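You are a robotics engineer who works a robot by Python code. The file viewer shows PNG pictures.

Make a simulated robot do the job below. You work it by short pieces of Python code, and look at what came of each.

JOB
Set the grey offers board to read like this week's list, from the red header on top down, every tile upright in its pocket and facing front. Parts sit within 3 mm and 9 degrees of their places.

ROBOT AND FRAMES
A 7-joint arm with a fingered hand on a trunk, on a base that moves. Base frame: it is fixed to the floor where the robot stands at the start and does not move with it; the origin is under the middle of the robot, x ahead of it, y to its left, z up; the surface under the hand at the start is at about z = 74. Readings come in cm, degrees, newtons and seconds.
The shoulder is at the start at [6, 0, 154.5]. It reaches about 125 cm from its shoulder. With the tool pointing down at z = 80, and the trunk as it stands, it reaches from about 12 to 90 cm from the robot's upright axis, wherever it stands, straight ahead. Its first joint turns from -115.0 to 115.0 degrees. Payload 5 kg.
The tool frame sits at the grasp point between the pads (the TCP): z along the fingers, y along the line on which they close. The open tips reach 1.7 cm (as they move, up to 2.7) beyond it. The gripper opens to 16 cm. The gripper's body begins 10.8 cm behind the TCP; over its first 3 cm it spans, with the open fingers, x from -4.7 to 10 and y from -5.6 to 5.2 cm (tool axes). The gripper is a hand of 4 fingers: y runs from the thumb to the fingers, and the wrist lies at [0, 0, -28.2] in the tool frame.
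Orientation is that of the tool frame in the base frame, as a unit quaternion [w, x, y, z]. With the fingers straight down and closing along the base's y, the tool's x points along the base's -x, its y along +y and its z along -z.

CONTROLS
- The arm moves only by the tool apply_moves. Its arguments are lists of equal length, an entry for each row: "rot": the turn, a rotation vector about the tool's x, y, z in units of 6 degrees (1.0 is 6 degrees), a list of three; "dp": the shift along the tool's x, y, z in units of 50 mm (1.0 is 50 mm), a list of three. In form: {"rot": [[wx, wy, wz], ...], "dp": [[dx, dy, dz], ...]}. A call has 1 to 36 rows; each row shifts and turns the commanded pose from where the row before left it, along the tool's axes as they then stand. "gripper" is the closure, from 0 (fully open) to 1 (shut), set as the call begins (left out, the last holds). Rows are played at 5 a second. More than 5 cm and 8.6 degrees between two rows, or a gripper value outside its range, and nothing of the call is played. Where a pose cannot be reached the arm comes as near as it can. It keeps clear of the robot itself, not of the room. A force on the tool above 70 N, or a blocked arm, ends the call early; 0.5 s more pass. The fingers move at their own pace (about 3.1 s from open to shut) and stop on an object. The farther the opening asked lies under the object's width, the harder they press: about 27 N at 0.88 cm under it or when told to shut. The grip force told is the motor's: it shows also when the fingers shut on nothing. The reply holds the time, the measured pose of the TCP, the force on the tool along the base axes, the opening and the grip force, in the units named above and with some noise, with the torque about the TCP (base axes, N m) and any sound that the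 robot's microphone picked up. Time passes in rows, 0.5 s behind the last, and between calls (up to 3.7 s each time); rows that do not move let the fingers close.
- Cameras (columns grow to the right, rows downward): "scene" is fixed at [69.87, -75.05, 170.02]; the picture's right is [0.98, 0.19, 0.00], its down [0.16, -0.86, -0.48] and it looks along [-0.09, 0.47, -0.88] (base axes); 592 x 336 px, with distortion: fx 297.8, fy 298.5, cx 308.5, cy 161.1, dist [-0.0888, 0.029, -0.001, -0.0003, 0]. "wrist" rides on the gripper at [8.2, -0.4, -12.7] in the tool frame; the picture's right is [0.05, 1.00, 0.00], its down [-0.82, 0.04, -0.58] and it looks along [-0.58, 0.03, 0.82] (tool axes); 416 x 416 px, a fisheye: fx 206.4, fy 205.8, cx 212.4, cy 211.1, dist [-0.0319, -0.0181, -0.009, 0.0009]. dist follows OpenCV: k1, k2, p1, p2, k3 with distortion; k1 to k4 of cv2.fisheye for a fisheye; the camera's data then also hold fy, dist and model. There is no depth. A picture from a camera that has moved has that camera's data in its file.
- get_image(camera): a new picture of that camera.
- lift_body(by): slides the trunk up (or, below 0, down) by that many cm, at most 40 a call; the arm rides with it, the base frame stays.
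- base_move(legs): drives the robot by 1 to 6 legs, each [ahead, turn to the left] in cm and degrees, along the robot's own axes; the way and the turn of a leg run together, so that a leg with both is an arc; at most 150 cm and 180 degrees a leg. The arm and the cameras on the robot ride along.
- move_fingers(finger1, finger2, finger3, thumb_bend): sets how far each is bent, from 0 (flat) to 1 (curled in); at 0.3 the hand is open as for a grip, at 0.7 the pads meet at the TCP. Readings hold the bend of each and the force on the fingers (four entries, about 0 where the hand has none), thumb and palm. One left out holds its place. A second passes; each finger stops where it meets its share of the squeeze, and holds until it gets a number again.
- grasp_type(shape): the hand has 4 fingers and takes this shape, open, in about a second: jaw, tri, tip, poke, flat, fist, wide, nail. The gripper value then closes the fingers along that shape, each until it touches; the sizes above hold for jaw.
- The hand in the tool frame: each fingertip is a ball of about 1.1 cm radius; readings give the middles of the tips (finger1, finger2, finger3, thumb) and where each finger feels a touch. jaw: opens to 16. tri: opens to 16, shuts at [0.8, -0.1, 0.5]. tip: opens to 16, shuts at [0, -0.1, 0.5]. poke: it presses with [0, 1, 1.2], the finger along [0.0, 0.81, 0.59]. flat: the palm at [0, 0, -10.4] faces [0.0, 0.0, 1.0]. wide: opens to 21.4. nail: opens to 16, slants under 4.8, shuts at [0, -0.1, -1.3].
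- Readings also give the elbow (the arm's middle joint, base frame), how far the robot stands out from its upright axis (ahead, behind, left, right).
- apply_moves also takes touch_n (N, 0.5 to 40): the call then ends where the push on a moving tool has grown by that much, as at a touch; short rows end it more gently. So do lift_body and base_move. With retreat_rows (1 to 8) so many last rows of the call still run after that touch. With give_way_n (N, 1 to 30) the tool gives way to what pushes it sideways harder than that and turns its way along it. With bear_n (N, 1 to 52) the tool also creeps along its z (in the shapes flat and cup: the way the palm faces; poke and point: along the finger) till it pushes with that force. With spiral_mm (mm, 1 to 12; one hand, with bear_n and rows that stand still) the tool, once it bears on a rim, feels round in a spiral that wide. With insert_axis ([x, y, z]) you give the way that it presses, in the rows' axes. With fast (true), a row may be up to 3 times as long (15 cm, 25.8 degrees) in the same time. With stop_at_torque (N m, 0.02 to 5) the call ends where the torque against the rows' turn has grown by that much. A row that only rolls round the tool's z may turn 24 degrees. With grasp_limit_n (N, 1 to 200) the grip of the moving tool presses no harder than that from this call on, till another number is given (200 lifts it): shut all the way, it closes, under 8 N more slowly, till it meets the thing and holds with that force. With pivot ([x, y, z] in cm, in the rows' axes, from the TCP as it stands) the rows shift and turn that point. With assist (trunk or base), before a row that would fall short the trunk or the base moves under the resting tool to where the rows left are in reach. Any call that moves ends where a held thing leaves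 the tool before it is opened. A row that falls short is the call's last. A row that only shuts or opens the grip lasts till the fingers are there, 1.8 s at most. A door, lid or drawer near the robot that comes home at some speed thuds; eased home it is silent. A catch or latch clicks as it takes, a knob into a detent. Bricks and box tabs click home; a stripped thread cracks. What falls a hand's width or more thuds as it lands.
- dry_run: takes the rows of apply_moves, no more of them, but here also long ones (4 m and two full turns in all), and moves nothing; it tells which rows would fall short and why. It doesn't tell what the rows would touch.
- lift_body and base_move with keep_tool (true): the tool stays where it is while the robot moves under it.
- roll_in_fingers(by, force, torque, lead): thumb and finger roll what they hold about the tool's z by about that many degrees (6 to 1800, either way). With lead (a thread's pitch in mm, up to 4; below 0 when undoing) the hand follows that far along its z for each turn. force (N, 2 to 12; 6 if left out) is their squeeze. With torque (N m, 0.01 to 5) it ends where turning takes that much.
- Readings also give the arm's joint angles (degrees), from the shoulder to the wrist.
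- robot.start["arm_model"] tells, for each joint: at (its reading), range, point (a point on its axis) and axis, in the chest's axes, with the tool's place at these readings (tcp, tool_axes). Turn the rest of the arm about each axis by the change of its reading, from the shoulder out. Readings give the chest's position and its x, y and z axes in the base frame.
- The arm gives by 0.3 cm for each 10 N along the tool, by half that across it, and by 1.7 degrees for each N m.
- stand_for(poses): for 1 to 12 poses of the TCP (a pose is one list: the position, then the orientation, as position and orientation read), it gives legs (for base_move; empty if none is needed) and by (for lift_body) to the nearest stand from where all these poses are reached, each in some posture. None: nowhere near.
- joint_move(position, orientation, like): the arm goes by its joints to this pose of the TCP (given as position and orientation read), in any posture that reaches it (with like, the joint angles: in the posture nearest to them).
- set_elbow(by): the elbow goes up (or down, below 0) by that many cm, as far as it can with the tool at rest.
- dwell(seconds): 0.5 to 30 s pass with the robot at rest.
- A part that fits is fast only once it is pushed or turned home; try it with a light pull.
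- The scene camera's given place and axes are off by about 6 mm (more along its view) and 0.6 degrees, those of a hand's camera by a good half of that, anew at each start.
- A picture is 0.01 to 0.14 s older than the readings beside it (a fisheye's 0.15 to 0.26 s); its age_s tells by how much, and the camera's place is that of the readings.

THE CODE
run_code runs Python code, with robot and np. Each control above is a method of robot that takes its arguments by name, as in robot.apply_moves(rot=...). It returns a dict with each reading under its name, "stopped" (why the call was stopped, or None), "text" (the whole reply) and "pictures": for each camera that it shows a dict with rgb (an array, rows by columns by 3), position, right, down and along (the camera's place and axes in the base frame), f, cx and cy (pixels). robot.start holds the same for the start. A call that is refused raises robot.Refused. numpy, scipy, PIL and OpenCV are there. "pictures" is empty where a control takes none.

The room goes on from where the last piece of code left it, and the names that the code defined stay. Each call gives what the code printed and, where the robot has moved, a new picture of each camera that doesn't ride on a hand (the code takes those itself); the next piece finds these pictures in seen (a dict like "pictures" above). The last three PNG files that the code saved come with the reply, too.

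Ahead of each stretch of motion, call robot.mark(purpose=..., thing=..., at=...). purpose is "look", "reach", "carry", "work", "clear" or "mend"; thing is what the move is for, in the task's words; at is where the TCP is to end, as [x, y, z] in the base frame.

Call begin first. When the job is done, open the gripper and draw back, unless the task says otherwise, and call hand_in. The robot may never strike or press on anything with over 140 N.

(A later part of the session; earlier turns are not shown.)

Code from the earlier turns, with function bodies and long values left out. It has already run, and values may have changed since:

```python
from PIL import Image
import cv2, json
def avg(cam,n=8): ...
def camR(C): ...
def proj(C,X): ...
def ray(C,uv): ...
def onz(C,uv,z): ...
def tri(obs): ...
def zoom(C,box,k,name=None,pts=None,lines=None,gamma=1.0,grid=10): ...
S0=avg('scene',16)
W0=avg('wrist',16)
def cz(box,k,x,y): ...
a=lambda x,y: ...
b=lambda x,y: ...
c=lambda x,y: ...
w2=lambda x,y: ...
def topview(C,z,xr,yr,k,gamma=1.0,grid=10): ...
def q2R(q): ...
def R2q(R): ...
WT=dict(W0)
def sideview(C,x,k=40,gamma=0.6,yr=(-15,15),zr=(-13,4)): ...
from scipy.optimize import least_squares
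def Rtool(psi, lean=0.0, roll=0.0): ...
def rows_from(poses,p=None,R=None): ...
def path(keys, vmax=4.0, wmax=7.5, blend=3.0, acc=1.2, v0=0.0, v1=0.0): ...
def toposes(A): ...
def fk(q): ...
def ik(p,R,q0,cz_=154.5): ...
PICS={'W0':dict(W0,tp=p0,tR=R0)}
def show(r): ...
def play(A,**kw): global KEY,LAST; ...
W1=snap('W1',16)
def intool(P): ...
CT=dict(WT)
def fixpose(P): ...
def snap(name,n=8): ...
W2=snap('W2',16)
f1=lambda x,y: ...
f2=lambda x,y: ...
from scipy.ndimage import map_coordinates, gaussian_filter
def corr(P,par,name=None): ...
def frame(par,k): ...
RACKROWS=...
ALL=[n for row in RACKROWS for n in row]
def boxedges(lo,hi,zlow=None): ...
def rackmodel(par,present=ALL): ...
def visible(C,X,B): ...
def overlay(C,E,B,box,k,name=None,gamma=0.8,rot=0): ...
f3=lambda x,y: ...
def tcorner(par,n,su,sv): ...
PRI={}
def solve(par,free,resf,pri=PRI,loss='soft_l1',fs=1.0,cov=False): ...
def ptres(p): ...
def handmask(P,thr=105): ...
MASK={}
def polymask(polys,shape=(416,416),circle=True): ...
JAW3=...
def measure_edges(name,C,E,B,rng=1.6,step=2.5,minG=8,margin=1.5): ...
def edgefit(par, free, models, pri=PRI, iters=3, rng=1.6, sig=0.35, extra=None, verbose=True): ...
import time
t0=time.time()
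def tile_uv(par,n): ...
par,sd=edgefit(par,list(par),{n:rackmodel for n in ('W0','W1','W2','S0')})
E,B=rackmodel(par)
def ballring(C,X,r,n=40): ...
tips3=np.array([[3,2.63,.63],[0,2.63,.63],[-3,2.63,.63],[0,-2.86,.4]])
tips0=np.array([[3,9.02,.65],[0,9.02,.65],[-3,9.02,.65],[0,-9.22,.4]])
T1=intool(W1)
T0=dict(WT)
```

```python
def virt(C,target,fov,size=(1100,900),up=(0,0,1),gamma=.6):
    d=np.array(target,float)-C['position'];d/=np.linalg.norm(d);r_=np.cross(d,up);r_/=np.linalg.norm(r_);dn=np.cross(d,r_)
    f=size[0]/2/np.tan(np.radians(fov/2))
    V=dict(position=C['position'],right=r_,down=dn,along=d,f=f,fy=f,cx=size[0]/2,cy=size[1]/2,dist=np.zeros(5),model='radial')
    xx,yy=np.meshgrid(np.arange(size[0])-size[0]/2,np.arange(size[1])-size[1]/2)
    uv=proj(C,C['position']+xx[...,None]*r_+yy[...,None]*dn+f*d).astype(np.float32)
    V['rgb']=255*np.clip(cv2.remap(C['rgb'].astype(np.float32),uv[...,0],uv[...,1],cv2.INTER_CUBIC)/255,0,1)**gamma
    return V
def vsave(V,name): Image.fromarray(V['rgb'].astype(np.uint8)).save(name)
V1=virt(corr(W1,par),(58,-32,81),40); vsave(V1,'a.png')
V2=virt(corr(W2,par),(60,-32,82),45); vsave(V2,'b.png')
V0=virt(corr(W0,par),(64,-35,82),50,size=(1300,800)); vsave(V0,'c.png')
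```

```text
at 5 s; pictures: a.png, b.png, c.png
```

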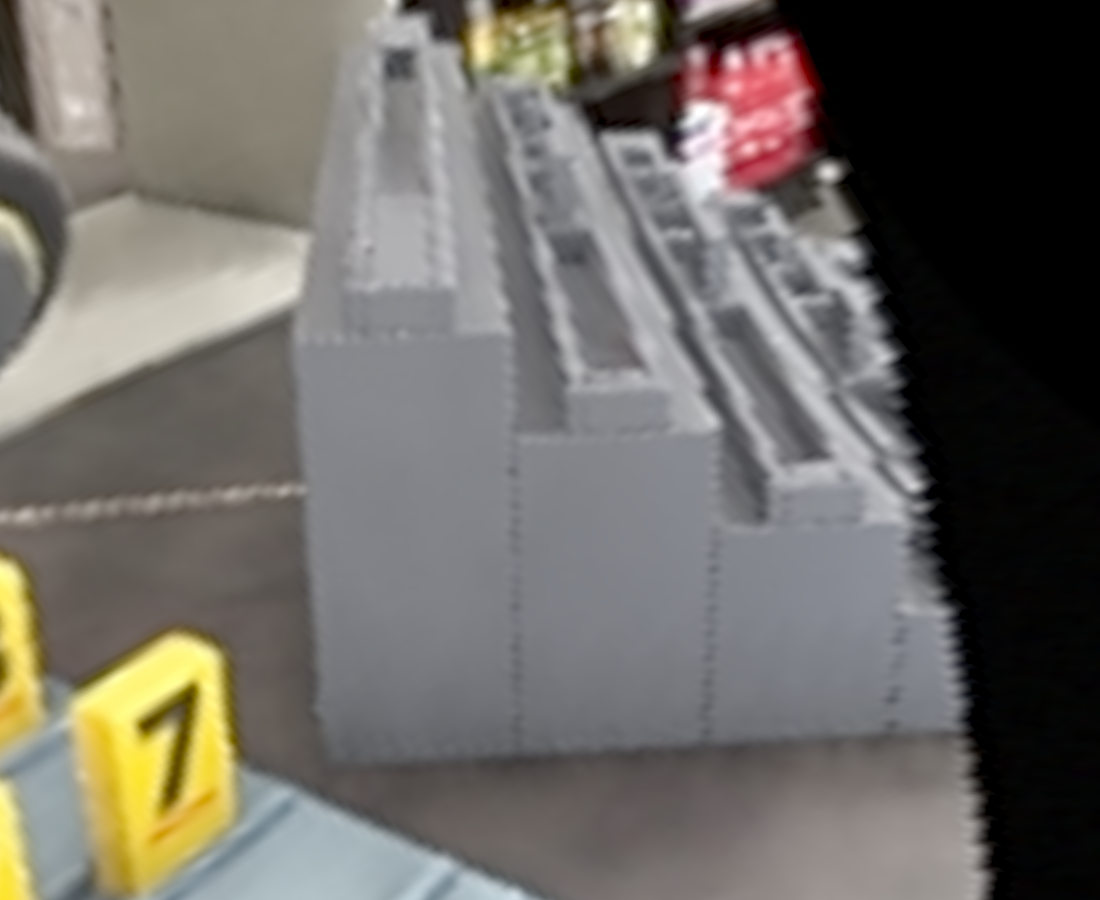

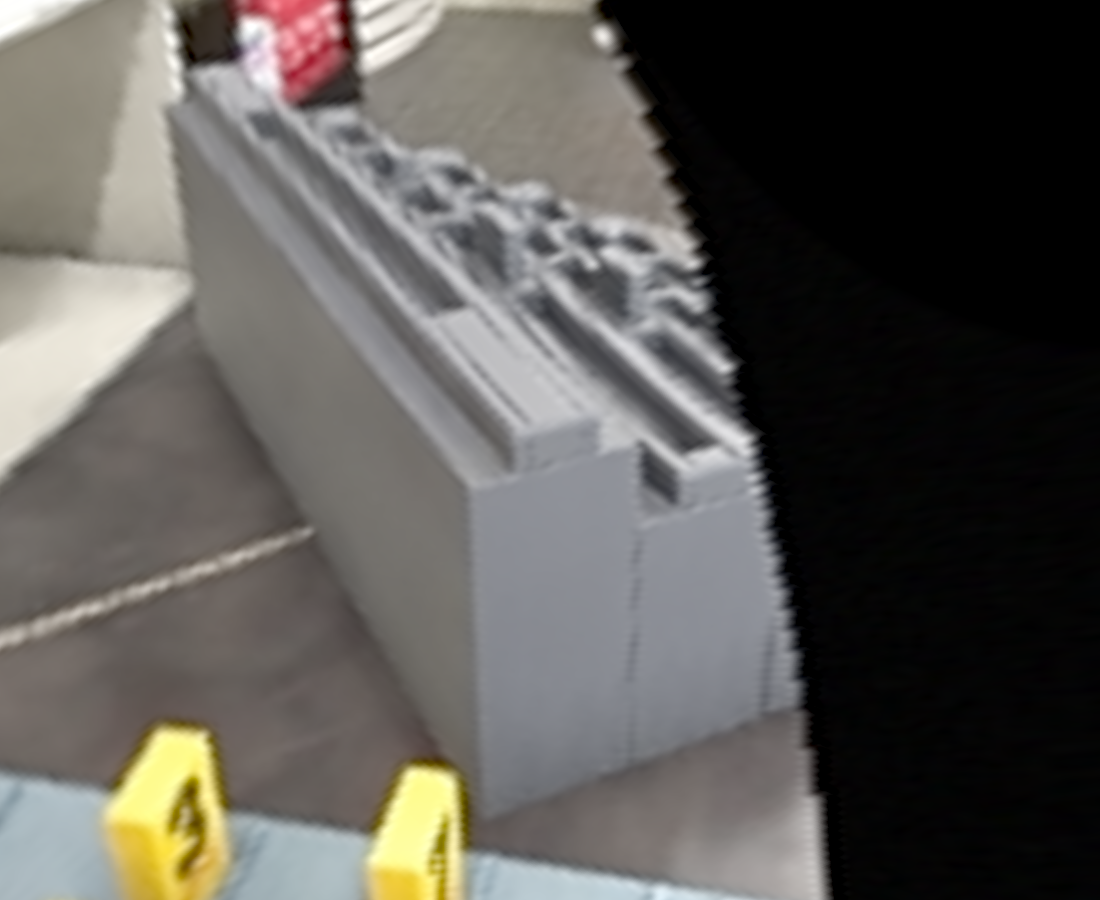

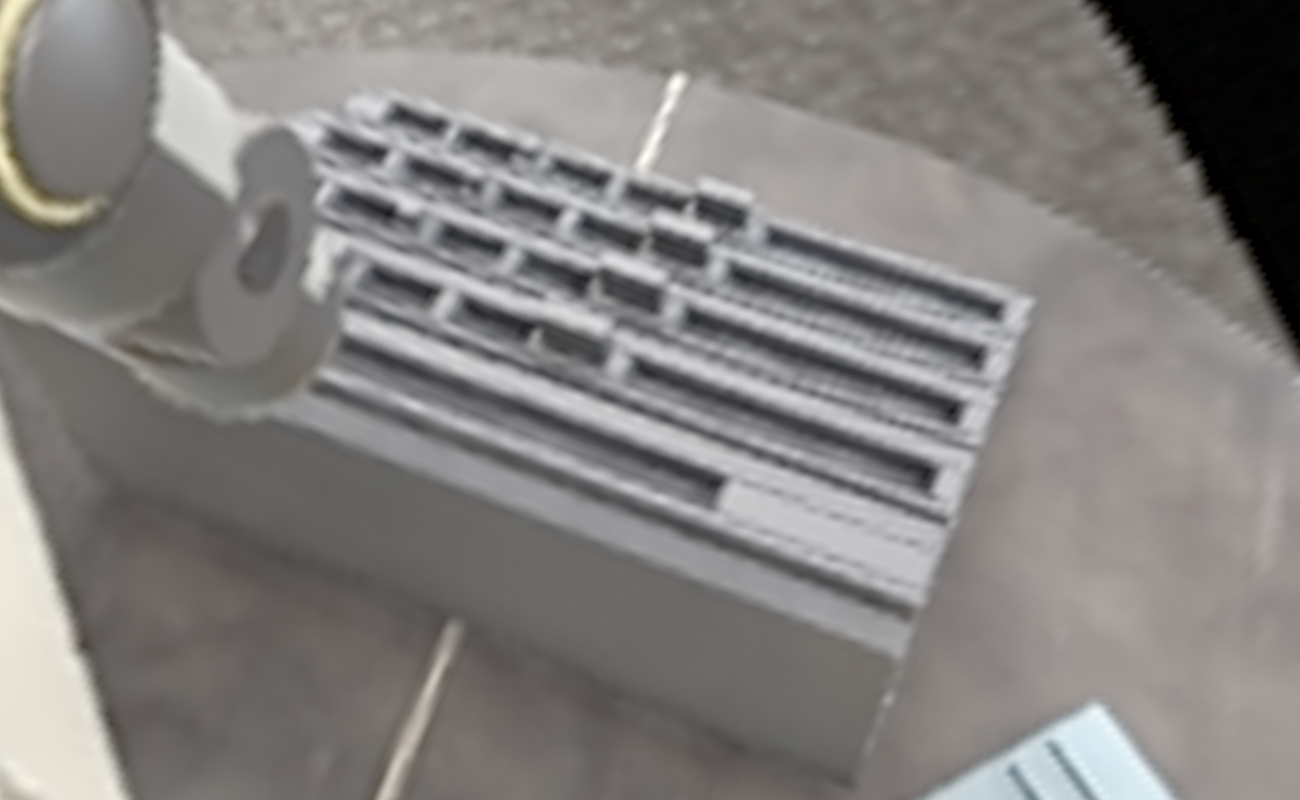

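```python
par.update(bx=52.9,by=-26.4,ba=-7.9,bp=4.9,br=2.6,bz=86.4,bh=1.2,brw=1.2,bpw=0.8,bl=32.,bh0=6.5,bh1=27.,bw0=.8,bw1=12.2,bd0=17.,bd1=21.,bd2=25.3,bd3=29.2,bdl=1.7,ztab=74.2)
SC=corr(S0,par);o,R=frame(par,'b')
for x,y in [(228,228),(246,231),(642,353),(735,377),(748,380),(840,405),(878,419),(968,445),(985,450),(1078,475),(1140,490)]: print(((onz(SC,b(x,y),85.0)-o)@R),end=' ')
print()
for x,y in [(447,127),(997,292)]: print(((onz(SC,b(x,y),87.7)-o)@R),end=' ')
print()
for x,y in [(103,660),(122,665),(415,752),(507,789),(596,815),(610,820),(699,848),(737,865),(831,893),(845,898),(938,928),(998,945)]: print(((onz(SC,b(x,y),77.0)-o)@R),end=' ')
print()
def sidept(V,x,y,u=0):
    r_=ray(V,np.array([x,y],float))@R; c_=(V['position']-o)@R; return c_+r_*(u-c_[0])/r_[0]
for x,y in [(298,343),(510,332),(355,293),(453,290),(355,335),(517,435),(720,428),(572,392),(668,388),(720,528),(905,520),(777,490),(862,485),(327,765),(520,750),(705,740),(890,733)]: print(sidept(V1,x,y),end=' ')
print()
for x,y in [(472,490),(637,448),(515,438),(597,416),(517,475),(640,525),(680,475),(483,820),(630,762),(763,712)]: print(sidept(V2,x,y),end=' ')
```

```text
[ 0.77 -6.06 85.  ] [ 1.43 -5.96 85.  ] [16.38 -6.03 85.  ] [19.74 -5.88 85.  ] [20.21 -5.84 85.  ] [23.52 -5.74 85.  ] [24.92 -5.83 85.  ] [28.14 -5.79 85.  ] [28.75 -5.79 85.  ] [32.04 -5.67 85.  ] [34.21 -5.54 85.  ] 
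[ 7.43 -1.03 87.7 ] [27.59 -1.16 87.7 ] 
[  0.69 -20.39  77.  ] [  1.42 -20.34  77.  ] [ 12.61 -19.98  77.  ] [ 16.16 -20.21  77.  ] [ 19.46 -20.1   77.  ] [ 19.98 -20.11  77.  ] [ 23.27 -20.08  77.  ] [ 24.71 -20.24  77.  ] [ 28.13 -20.15  77.  ] [ 28.64 -20.17  77.  ] [ 32.01 -20.16  77.  ] [ 34.16 -20.09  77.  ] 
[ 0.    1.09 86.56] [ 0.   -3.43 86.64] [ 0.   -0.17 87.64] [ 0.   -2.23 87.64] [ 0.   -0.12 86.69] [ 0.   -3.56 84.19] [ 0.   -8.14 84.17] [ 0.   -4.78 85.18] [ 0.   -6.92 85.19] [ 0.   -8.26 81.61] [  0.   -12.67  81.59] [-0.   -9.55 82.53] [  0.   -11.55  82.57] [ 0.    1.18 75.51] [ 0.   -3.55 75.63] [ 0.   -8.18 75.61] [  0.   -12.91  75.49] 
[-0.    1.38 86.94] [ 0.   -3.09 86.86] [ 0.    0.24 88.06] [ 0.   -1.94 88.08] [ 0.    0.2  87.02] [ 0.   -3.27 84.46] [ 0.   -4.4  85.67] [ 0.    1.42 75.86] [ 0.   -3.29 75.97] [ 0.   -7.95 75.98]
at 5 s; pictures: none, as the robot has not moved
```

```python
o_=o+R@np.array([0.7,-1.1,0])
par.update(bx=o_[0],by=o_[1],ba=-7.5,bp=4.8,br=2.6,bz=86.3,bh=1.1,brw=1.15,bpw=0.78,bl=33.5,bh0=6.6,bh1=26.9,bw0=.7,bw1=12.0,bd0=17.2,bd1=21.,bd2=25.7,bd3=29.6,bdl=1.68)
def boardmodel(par):
    o,R=frame(par,'b');E=[];B=[];p=par
    for k in range(5):
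        v=-k*p['bp'];z=p['bz']-k*p['br'];zr=z+p['bh']
        def box(lo,hi): B.append((o,R,np.array(lo,float),np.array(hi,float)))
        box((0,v-p['bp']/2,70),(p['bl'],v+p['bp']/2,z))
        box((0,v-p['brw'],z-.1),(p['bl'],v+p['brw'],zr))
        E+=boxedges((0,v-p['brw'],z),(p['bl'],v+p['brw'],zr))
        e=boxedges((0,v-p['bp']/2,z),(p['bl'],v+p['bp']/2,z),p['ztab']+.3)
        E+=[e[0],e[1],e[3]]+([e[2],e[6],e[7]] if k==0 else [])
        pk=[(p['bh0'],p['bh1'])] if k==0 else [(p['bw0'],p['bw1'])]+[(p[f'bd{j}']-p['bdl'],p[f'bd{j}']+p['bdl']) for j in range(4)]
        for u0,u1 in pk: E+=boxedges((u0,v-p['bpw'],z),(u1,v+p['bpw'],zr))
        if k: box((12.4,v-.6,z),(15.3,v+.6,zr+1.8)); box((22.9,v-.6,z),(23.8,v+.6,zr+1.))
    return np.array(E)@R.T+o,B
def both(par,present=ALL):
    E1,B1=rackmodel(par,present);E2,B2=boardmodel(par);return np.r_[E1,E2],B1+B2
E,B=boardmodel(par)
overlay(corr(S0,par),E,B,(255,135,400,260),9,'a.png');overlay(corr(W0,par),E,B,(45,70,150,215),8,'b.png',gamma=.6);overlay(virt(corr(W1,par),(58,-32,81),40),E,B,(0,0,1100,900),1,'c.png',gamma=1)
```

```text
at 5 s; pictures: a.png, b.png, c.png
```

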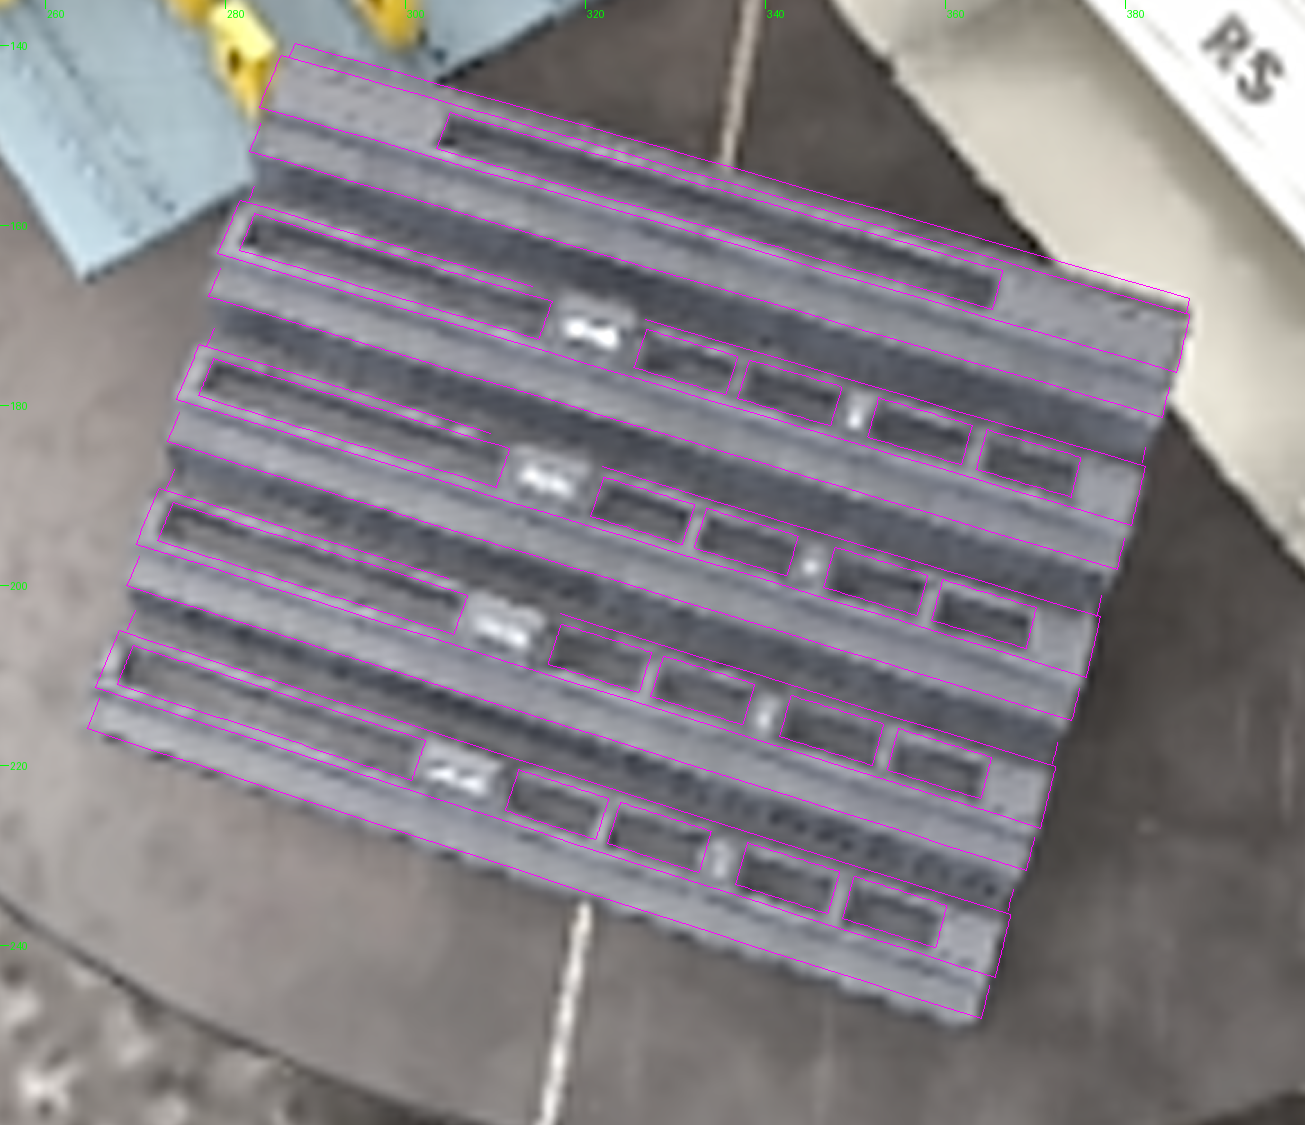

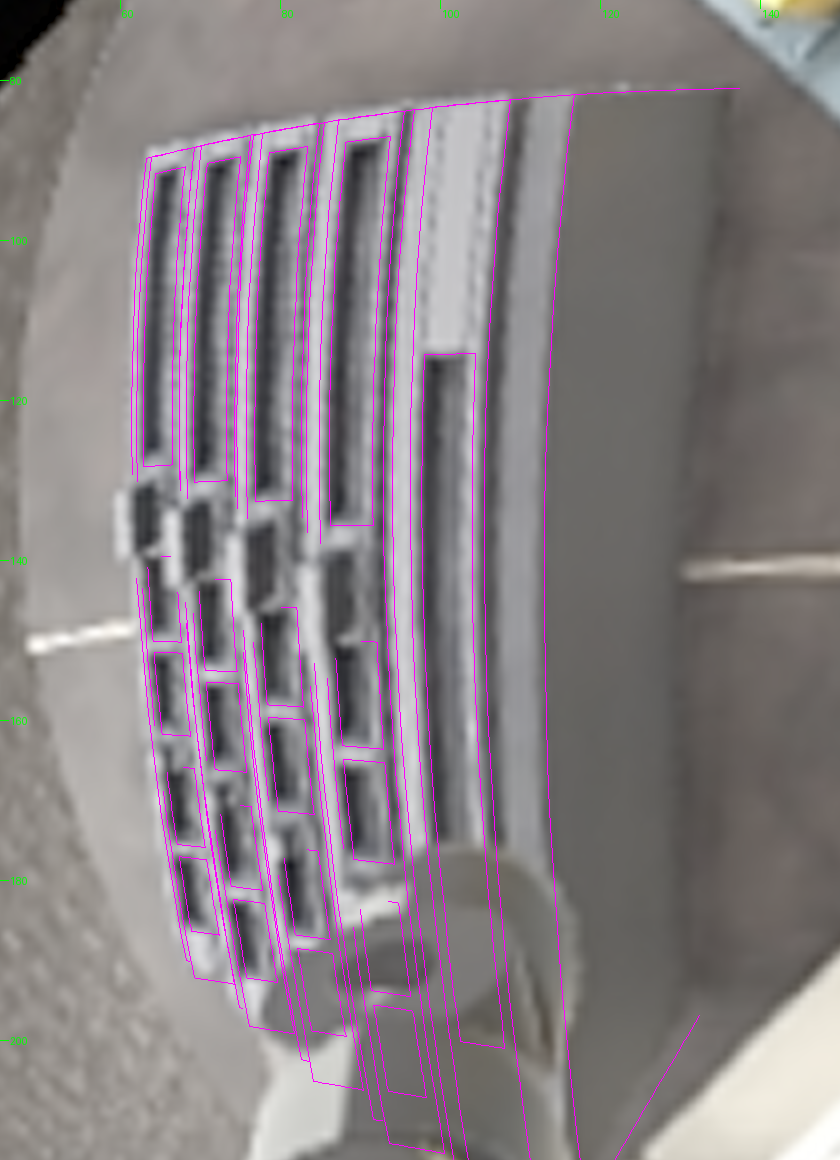

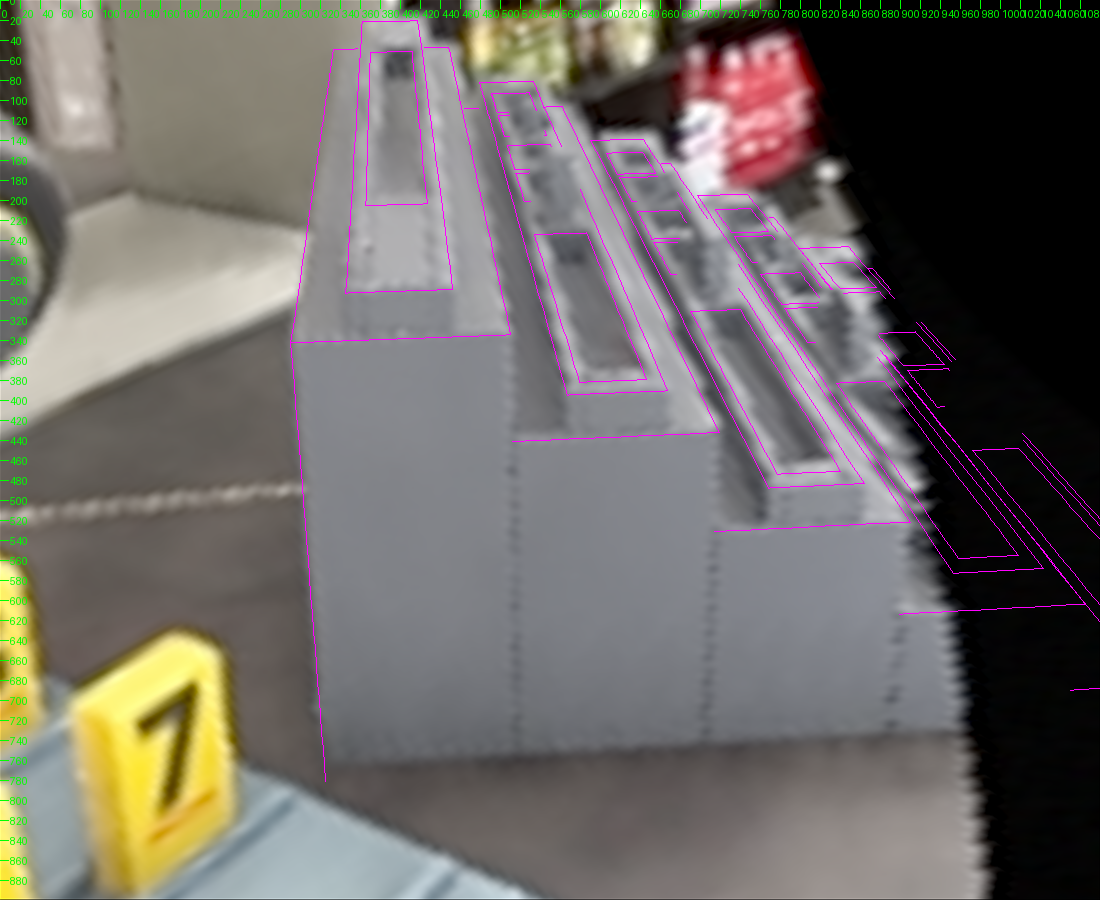

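```python
def solve(par,free,resf,pri=PRI,loss='cauchy',fs=1.2,cov=False):
    def f(x):
        p=dict(par);p.update(zip(free,x)); r_=resf(p)
        r_=np.sign(r_)*fs*np.sqrt(np.log1p((r_/fs)**2))
        return np.r_[r_,[(p[k]-pri[k][0])/pri[k][1] for k in free if k in pri]]
    s=least_squares(f,[par[k] for k in free],max_nfev=15)
    p=dict(par);p.update(zip(free,map(float,s.x)))
    if cov: return p,dict(zip(free,np.sqrt(np.diag(np.linalg.pinv(s.jac.T@s.jac)))))
    return p
def addpic(name,st_=0.04,sr=0.08):
    for c_ in 'xyz':
        par.setdefault(f'{name}.t{c_}',0.);par.setdefault(f'{name}.r{c_}',0.);PRI[f'{name}.t{c_}']=(0,st_);PRI[f'{name}.r{c_}']=(0,sr)
for n in ('W0','W1','W2'): addpic(n)
MASK['S0']=polymask([[(318,0),(340,0),(334,74),(319,74)],[(343,100),(398,15),(520,120),(431,199)]],(336,592),False)
TIPOBS=np.array([(255.5,158.0),(250,195),(244.5,225.5),(177,193)])
def tipres(p): return np.tile(((proj(corr(CT,p),tips3)-TIPOBS)/1.6).ravel(),2)
PRI['ztab']=(74.2,.01)
par.update(wty=.4,wry=.3)
par=solve(par,[k for k in par if k[0] in 'rz' or k[0]=='s'],ptres)
MOD={n:both for n in ('W0','W1','W2','S0')}
par,sd=edgefit(par,list(par),MOD,extra=tipres,iters=4,sig=.5)
def pp(keys=None): print(' '.join(f'{k}={par[k]:.2f}({sd.get(k,0):.2f})' for k in (keys or par)))
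pp(); print(tipres(par)[:8]*1.6)
E,B=both(par)
overlay(corr(S0,par),E,B,(255,135,400,260),9,'a.png');overlay(corr(W0,par,'W0'),E,B,(45,70,150,215),8,'b.png',gamma=.6);overlay(virt(corr(W1,par,'W1'),(58,-32,81),40),E,B,(0,0,1100,900),1,'c.png',gamma=1)
```

```text
{'W0': (778, 0.29), 'W1': (712, 0.34), 'W2': (844, 0.3), 'S0': (784, 0.31)}
stx=0.47(0.23) sty=0.27(0.18) stz=0.44(0.23) srx=0.50(0.10) sry=0.18(0.12) srz=0.36(0.13) wtx=-0.20(0.05) wty=0.43(0.05) wtz=0.09(0.12) wrx=-0.14(0.07) wry=0.31(0.12) wrz=0.07(0.08) rx=34.03(0.07) ry=-13.98(0.08) ra=-45.94(0.12) dp=5.50(0.01) wp=12.98(0.03) t=1.28(0.01) wd=3.03(0.01) ww=11.02(0.03) wh=20.02(0.12) zt=79.86(0.08) zth=81.00(0.10) zr=74.82(0.10) ru0=-20.02(0.06) ru1=19.96(0.05) rv0=-3.48(0.03) rv1=40.39(0.09) ztw=79.87(0.09) v1=6.48(0.02) v2=12.97(0.03) v3=20.45(0.04) v4=27.91(0.05) v5=35.80(0.08) bx=54.01(0.07) by=-27.50(0.08) ba=-7.79(0.13) bp=4.77(0.01) br=2.60(0.01) bz=85.84(0.09) bh=1.20(0.03) brw=0.91(0.01) bpw=0.75(0.01) bl=32.65(0.09) bh0=5.83(0.09) bh1=26.00(0.16) bw0=0.01(0.06) bw1=11.93(0.07) bd0=16.94(0.08) bd1=20.49(0.07) bd2=25.50(0.10) bd3=28.88(0.09) bdl=1.74(0.04) ztab=74.20(0.01) W0.tx=-0.02(0.04) W0.rx=0.07(0.06) W0.ty=0.02(0.04) W0.ry=0.03(0.05) W0.tz=-0.02(0.03) W0.rz=0.10(0.05) W1.tx=0.02(0.03) W1.rx=-0.00(0.06) W1.ty=0.06(0.03) W1.ry=0.06(0.05) W1.tz=-0.02(0.03) W1.rz=-0.10(0.05) W2.tx=0.01(0.03) W2.rx=-0.09(0.06) W2.ty=-0.07(0.03) W2.ry=-0.06(0.05) W2.tz=0.04(0.03) W2.rz=0.00(0.05)
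[-0.21  0.37 -0.35 -0.09 -0.19 -0.14  0.11  0.3 ]
at 5 s; pictures: a.png, b.png, c.png
```

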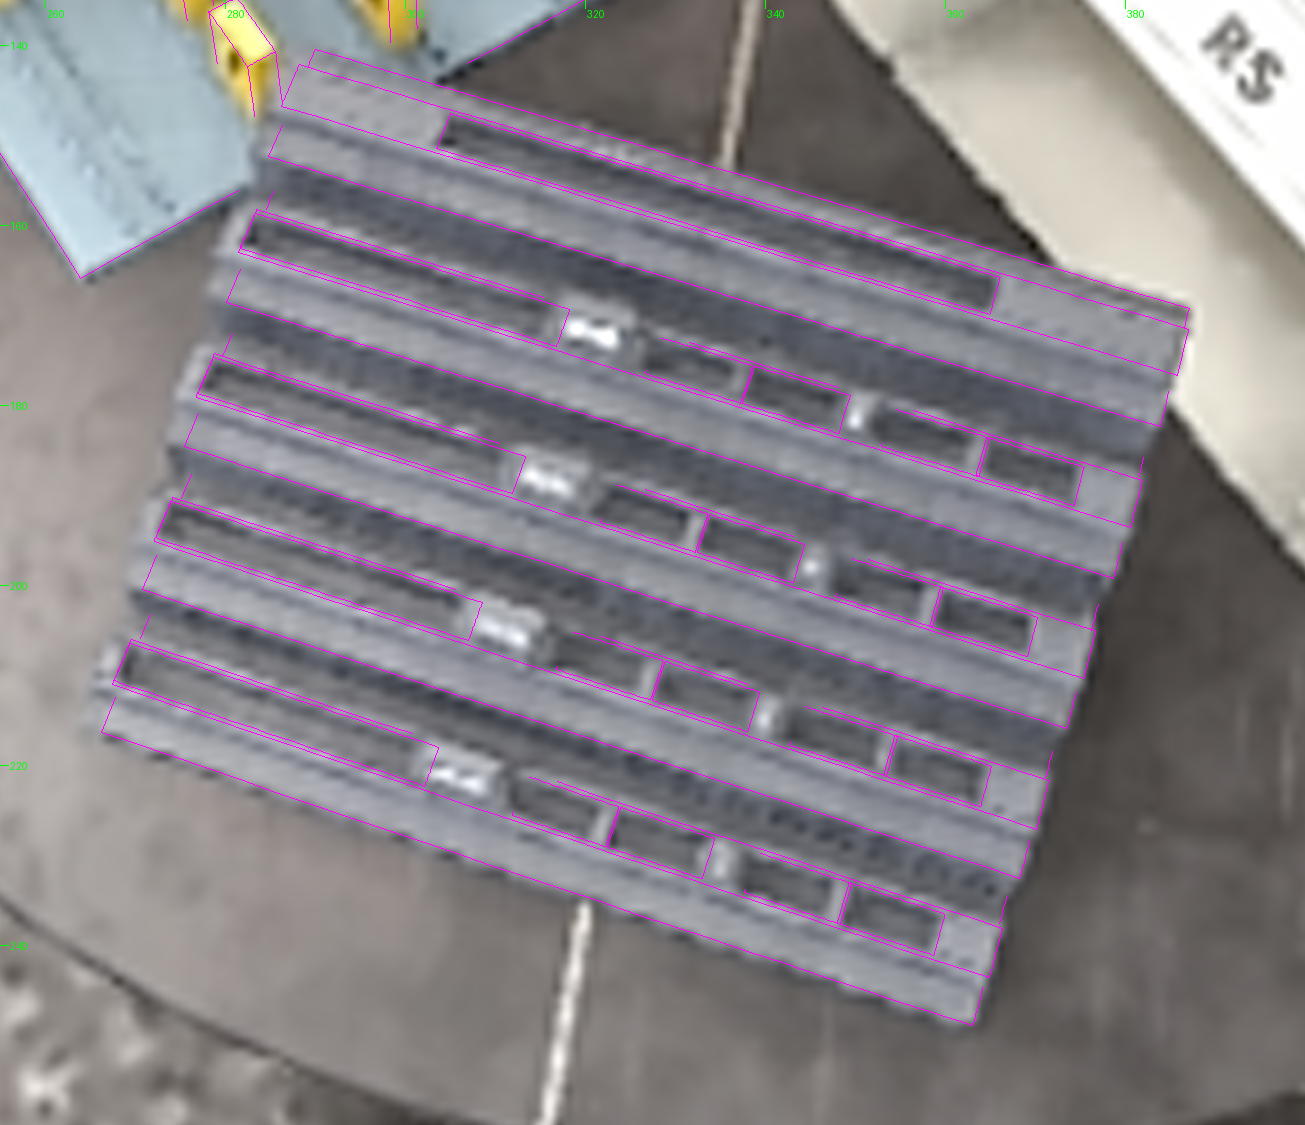

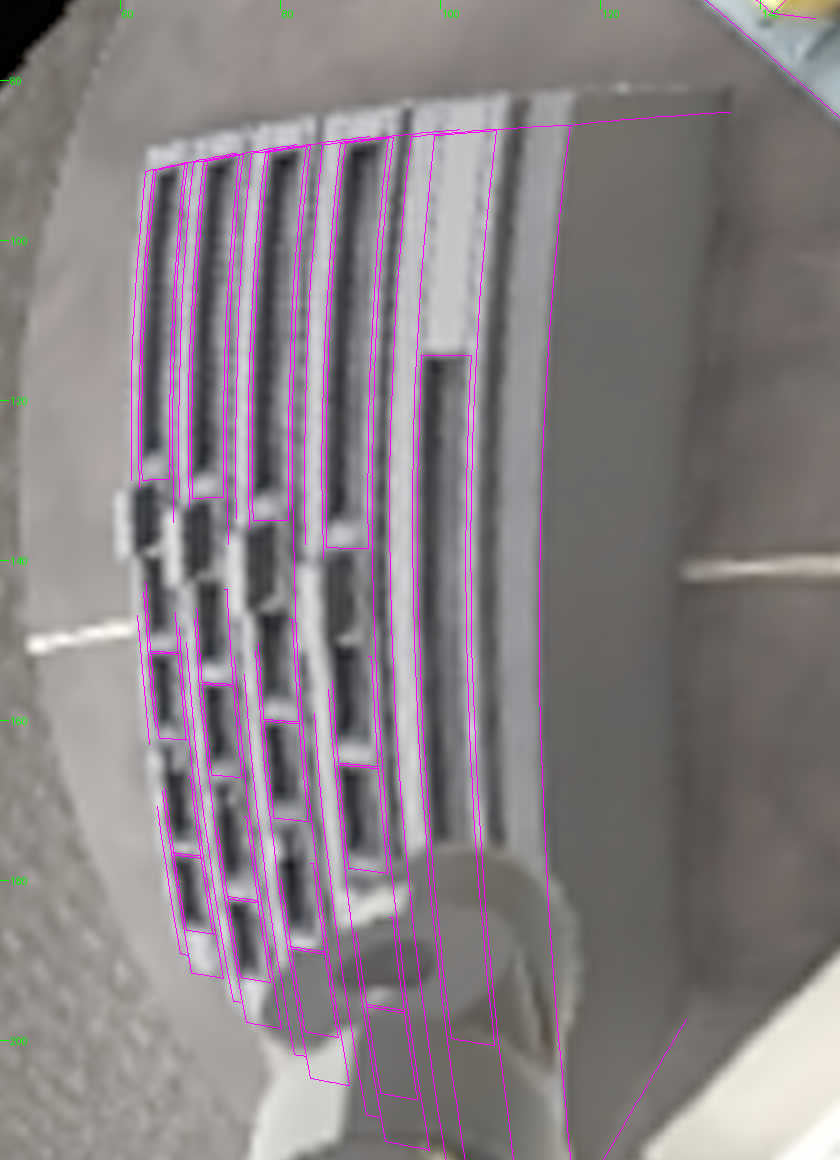

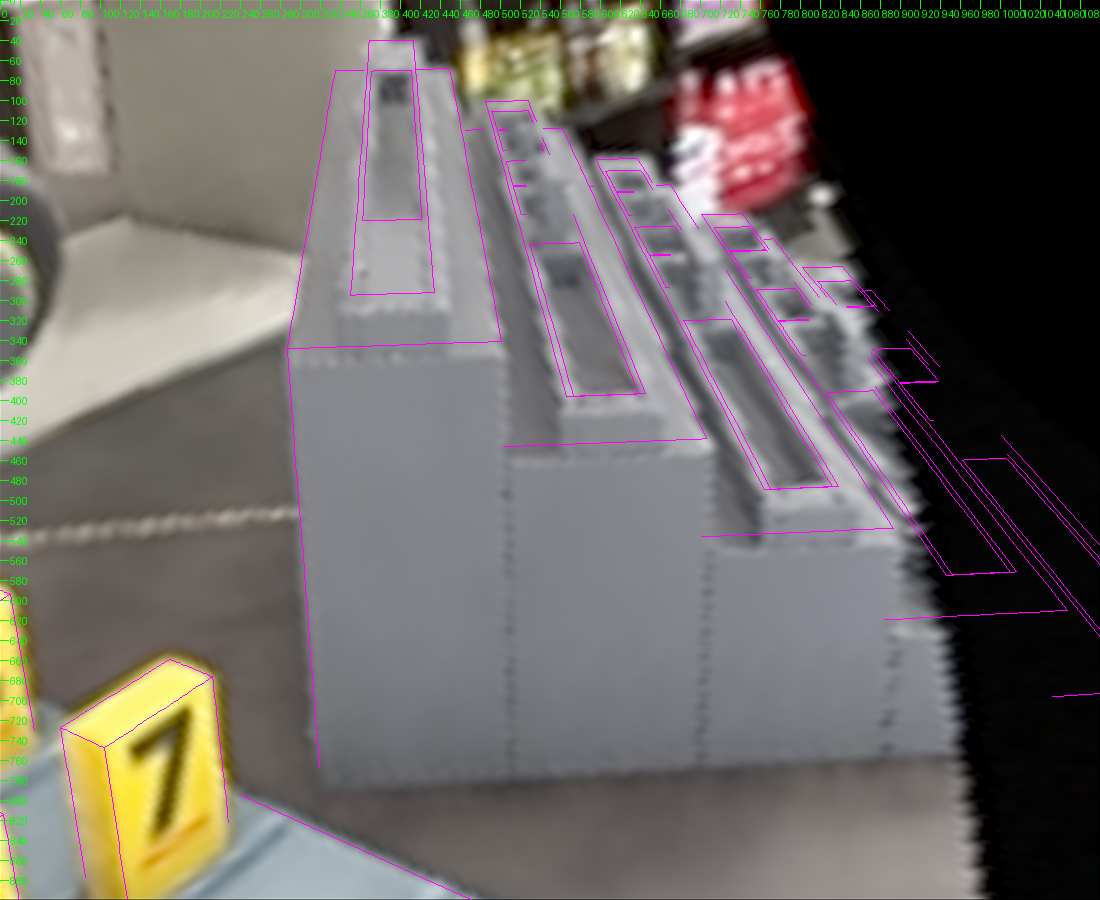

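```python
class EA(np.ndarray): pass
def withpol(E,pol):
    E=np.asarray(E).view(EA); E.pol=np.array(pol); return E
def boardmodel(par):
    o,R=frame(par,'b');E=[];B=[];p=par;pol=[]
    for k in range(5):
        v=-k*p['bp'];z=p['bz']-k*p['br'];zr=z+p['bh']
        def box(lo,hi): B.append((o,R,np.array(lo,float),np.array(hi,float)))
        box((0,v-p['bp']/2,70),(p['bl'],v+p['bp']/2,z))
        box((0,v-p['brw'],z-.1),(p['bl'],v+p['brw'],zr))
        E+=boxedges((0,v-p['brw'],z),(p['bl'],v+p['brw'],zr)); pol+=[1]*4
        e=boxedges((0,v-p['bp']/2,z),(p['bl'],v+p['bp']/2,z),p['ztab']+.3)
        E+=[e[0],e[1],e[3]]+([e[2],e[6],e[7]] if k==0 else []); pol+=[1,1,1]+([1,0,0] if k==0 else [])
        pk=[(p['bh0'],p['bh1'])] if k==0 else [(p['bw0'],p['bw1'])]+[(p[f'bd{j}']-p['bdl'],p[f'bd{j}']+p['bdl']) for j in range(4)]
        for u0,u1 in pk: E+=boxedges((u0,v-p['bpw'],z),(u1,v+p['bpw'],zr)); pol+=[-1]*4
        if k: box((12.6,v-.6,z),(15.2,v+.3,zr+1.6)); box((22.9,v-.6,z),(23.7,v+.3,zr+.9))
    return withpol(np.array(E)@R.T+o,pol),B
def both(par,present=ALL):
    E1,B1=rackmodel(par,present);E2,B2=boardmodel(par);return withpol(np.r_[E1,np.asarray(E2)],np.r_[np.zeros(len(E1)),E2.pol]),B1+B2
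def measure_edges(name,C,E,B,rng=1.6,step=2.5,minG=8,margin=1.2):
    pol=getattr(E,'pol',np.zeros(len(E))); E=np.asarray(E)
    uvE=proj(C,E); ln=np.linalg.norm(uvE[:,0]-uvE[:,1],axis=1); idx=[];ts=[]
    for i,l in enumerate(ln):
        if l<2*margin+.2 or l>900: continue
        n=int(min(max(1,(l-2*margin)/step),14)); tt=(margin+(np.arange(n)+.5)/n*(l-2*margin))/l
        idx+=[i]*n; ts+=list(tt)
    idx=np.array(idx);ts=np.array(ts); X=E[idx,0]*(1-ts[:,None])+E[idx,1]*ts[:,None]; D=E[idx,1]-E[idx,0]; D/=np.linalg.norm(D,axis=1,keepdims=True)
    uv=proj(C,X); tg=proj(C,X+.01*D)-uv; tg/=np.linalg.norm(tg,axis=1,keepdims=True)+1e-12; nr=np.stack([-tg[:,1],tg[:,0]],1)
    sg=np.sign(((proj(C,X+.01*np.cross([0,0,1],D))-uv)*nr).sum(1))*pol[idx]
    H,Wd=C['rgb'].shape[:2]; ok=visible(C,X,B)&(uv[:,0]>3)&(uv[:,1]>3)&(uv[:,0]<Wd-4)&(uv[:,1]<H-4)&((X-C['position'])@C['along']>0)
    ok[ok]&=MASK[name][np.round(uv[ok,1]).astype(int),np.round(uv[ok,0]).astype(int)]==0
    idx,ts,uv,nr,tg,sg=idx[ok],ts[ok],uv[ok],nr[ok],tg[ok],sg[ok]
    ss=np.arange(-rng-.5,rng+.51,.1); pr=0
    lin=C['rgb']
    for o in (-.7,0,.7):
        Q=uv[:,None]+nr[:,None]*ss[None,:,None]+o*tg[:,None]
        pr=pr+np.stack([map_coordinates(lin[...,ch],[Q[...,1],Q[...,0]],order=3) for ch in range(3)],-1)/3
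    df=pr[:,10:]-pr[:,:-10]; g=np.where(sg[:,None]==0,np.linalg.norm(df,axis=2),df.sum(2)/1.73*sg[:,None]); sm=ss[5:-5]; j=(g*np.exp(-(sm/(2*rng))**2)).argmax(1)
    for it in range(5):
        ii=np.arange(len(j)); j=np.where(g[ii,np.minimum(j+1,len(sm)-1)]>g[ii,j],np.minimum(j+1,len(sm)-1),np.where(g[ii,np.maximum(j-1,0)]>g[ii,j],np.maximum(j-1,0),j))
    gm=g[np.arange(len(j)),j]; ok=(j>0)&(j<len(sm)-1)&(gm>minG)
    return dict(idx=idx[ok],t=ts[ok],q=(uv+nr*sm[j][:,None])[ok],n=nr[ok],w=np.minimum(gm[ok]/60,1)**.5)
o,R=frame(par,'b');o_=o+R@np.array([-.75,0,0])
par.update(bx=o_[0],by=o_[1],brw=1.15,bl=33.4,bh0=6.55,bh1=26.8,bw0=.75,bw1=12.05,bd0=17.3,bd1=21.1,bd2=25.8,bd3=29.6,bdl=1.66)
MOD={n:both for n in ('W0','W1','W2','S0')}
par,sd=edgefit(par,list(par),MOD,extra=tipres,iters=4,sig=.5,rng=1.3)
pp([k for k in par if '.' not in k])
E,B=both(par);E=np.asarray(E)
overlay(corr(S0,par),E,B,(255,135,400,260),9,'a.png');overlay(corr(W0,par,'W0'),E,B,(45,70,150,215),8,'b.png',gamma=.6)
```

```text
{'W0': (816, 0.15), 'W1': (742, 0.29), 'W2': (886, 0.28), 'S0': (809, 0.15)}
stx=0.23(0.22) sty=0.28(0.16) stz=0.29(0.23) srx=0.51(0.09) sry=0.08(0.11) srz=0.29(0.12) wtx=-0.19(0.05) wty=0.45(0.05) wtz=0.13(0.11) wrx=-0.20(0.07) wry=0.29(0.11) wrz=0.12(0.08) rx=34.04(0.07) ry=-13.98(0.08) ra=-45.89(0.12) dp=5.49(0.01) wp=12.97(0.03) t=1.27(0.01) wd=3.02(0.01) ww=11.01(0.03) wh=20.01(0.11) zt=79.89(0.08) zth=80.91(0.10) zr=74.85(0.10) ru0=-19.99(0.06) ru1=19.94(0.05) rv0=-3.49(0.03) rv1=40.35(0.09) ztw=79.87(0.09) v1=6.47(0.02) v2=12.95(0.03) v3=20.43(0.04) v4=27.89(0.05) v5=35.82(0.07) bx=53.15(0.06) by=-27.41(0.07) ba=-7.88(0.13) bp=4.79(0.01) br=2.58(0.01) bz=85.77(0.09) bh=1.27(0.02) brw=1.19(0.01) bpw=0.69(0.01) bl=33.46(0.09) bh0=6.69(0.09) bh1=26.82(0.16) bw0=0.89(0.06)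 bw1=12.04(0.06) bd0=17.33(0.06) bd1=21.07(0.06) bd2=25.92(0.08) bd3=29.69(0.08) bdl=1.57(0.02) ztab=74.20(0.01)
at 5 s; pictures: a.png, b.png
```

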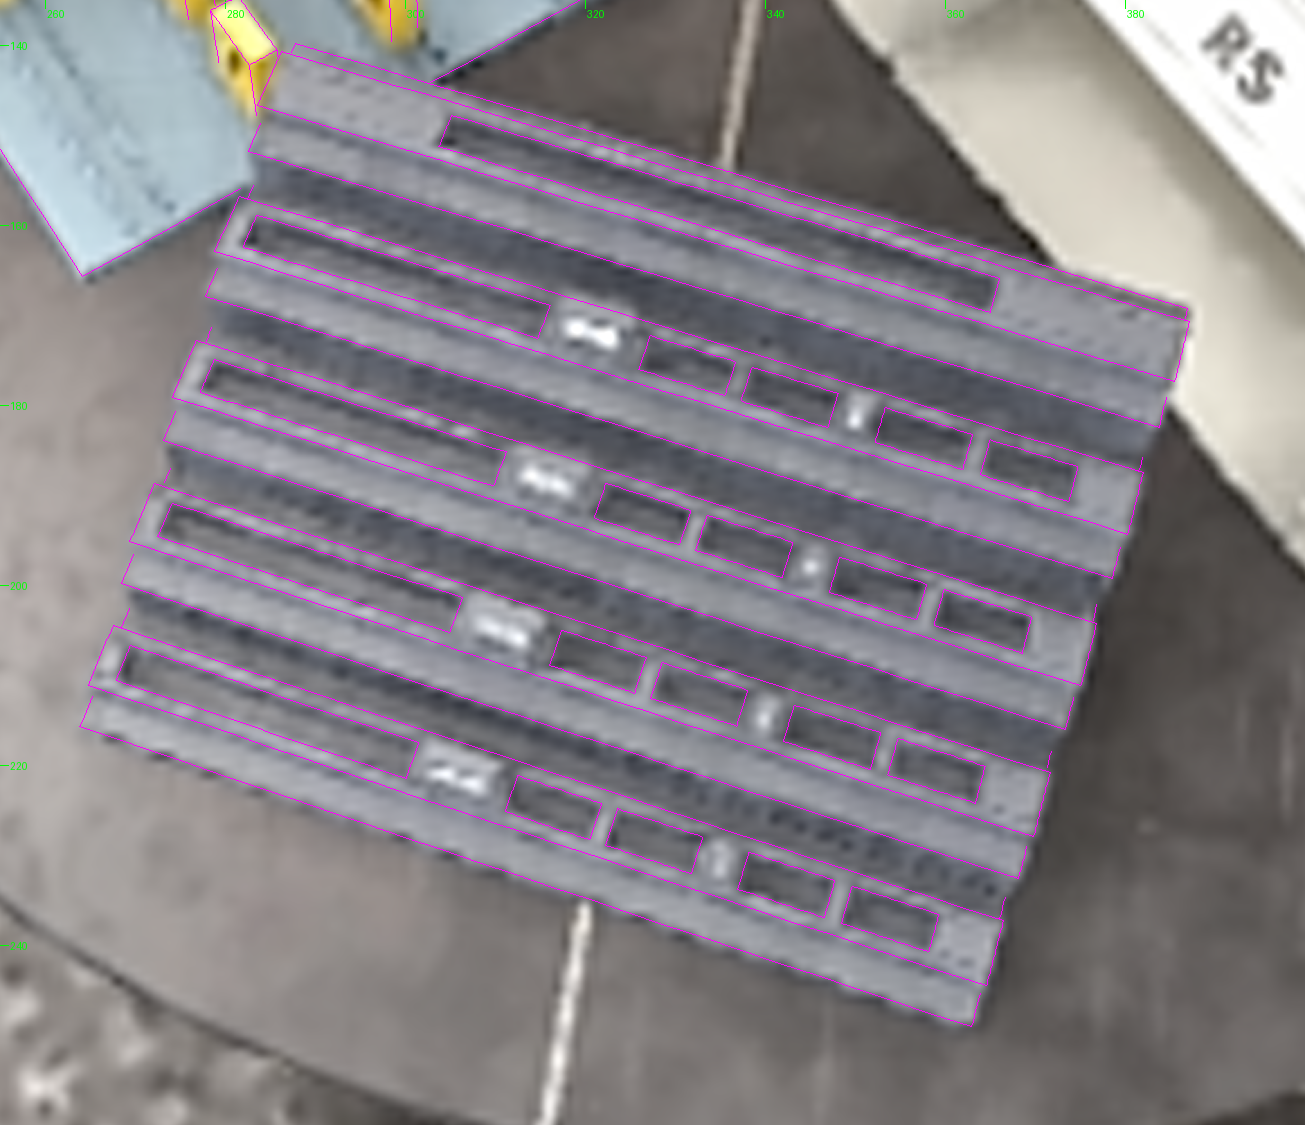

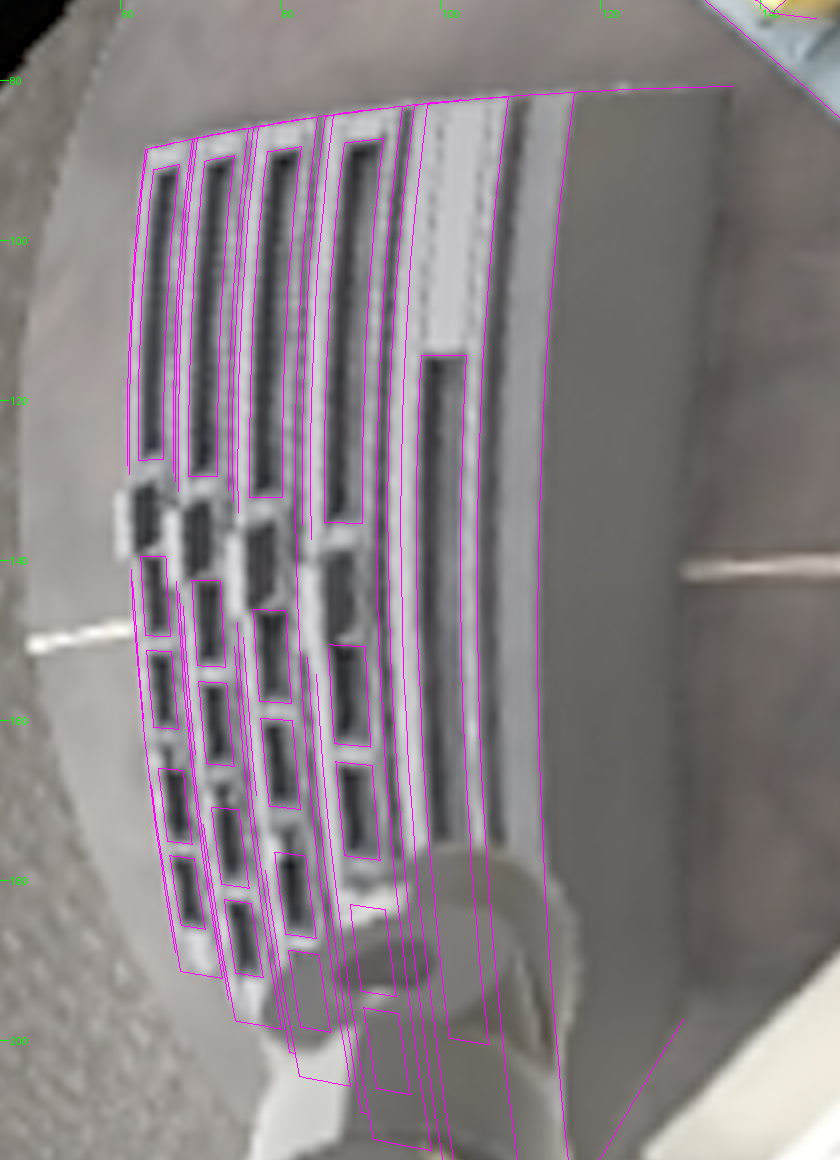

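```python
T1c=corr(dict(CT,rgb=W1['rgb']),par);T2c=corr(dict(CT,rgb=W2['rgb']),par);T0c=corr(dict(CT,rgb=W0['rgb']),par)
print(T1c['position'])
def onx(C,uv,x):
    r_=ray(C,np.array(uv,float)); return C['position']+r_*(x-C['position'][0])/r_[0]
for x in (1.2,1.4,1.6):
    print(x,'closed gold',onx(T1c,(100.8,222.5),x+.15),'distal',onx(T1c,(155.3,192.2),x),'open gold',onx(T0c,(87.3,224),x+.15),'distal',onx(T0c,(93.6,190.5),x))
for x in (4.0,4.2):
    print(x,'closed mid',onx(T1c,(341,183.5),x),'distal',onx(T1c,(289.5,154.5),x),'open mid',onx(T0c,(365.5,194.5),x),'distal',onx(T0c,(347.5,167),x))
sideview(T1c,1.4,k=60,yr=(-11,9)).save('a.png'); sideview(T1c,0.0,k=60,yr=(-11,9)).save('b.png')
zoom(T1c,(65,160,205,330),7,'c.png',gamma=.55)
```

```text
[  7.75  -0.58 -12.79]
1.2 closed gold [ 1.35 -6.23 -5.16] distal [ 1.2  -3.93 -1.6 ] open gold [ 1.35 -7.05 -5.38] distal [ 1.2  -8.75 -1.5 ]
1.4 closed gold [ 1.55 -6.05 -5.4 ] distal [ 1.4  -3.83 -1.94] open gold [ 1.55 -6.85 -5.61] distal [ 1.4  -8.5  -1.85]
1.6 closed gold [ 1.75 -5.87 -5.63] distal [ 1.6  -3.73 -2.28] open gold [ 1.75 -6.64 -5.84] distal [ 1.6  -8.25 -2.19]
4.0 closed mid [ 4.    6.44 -4.38] distal [ 4.    4.53 -0.76] open mid [ 4.    7.75 -5.31] distal [ 4.    9.11 -1.33]
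4.2 closed mid [ 4.2   6.06 -4.83] distal [ 4.2   4.26 -1.4 ] open mid [ 4.2   7.3  -5.71] distal [ 4.2   8.6  -1.94]
at 5 s; pictures: a.png, b.png, c.png
```

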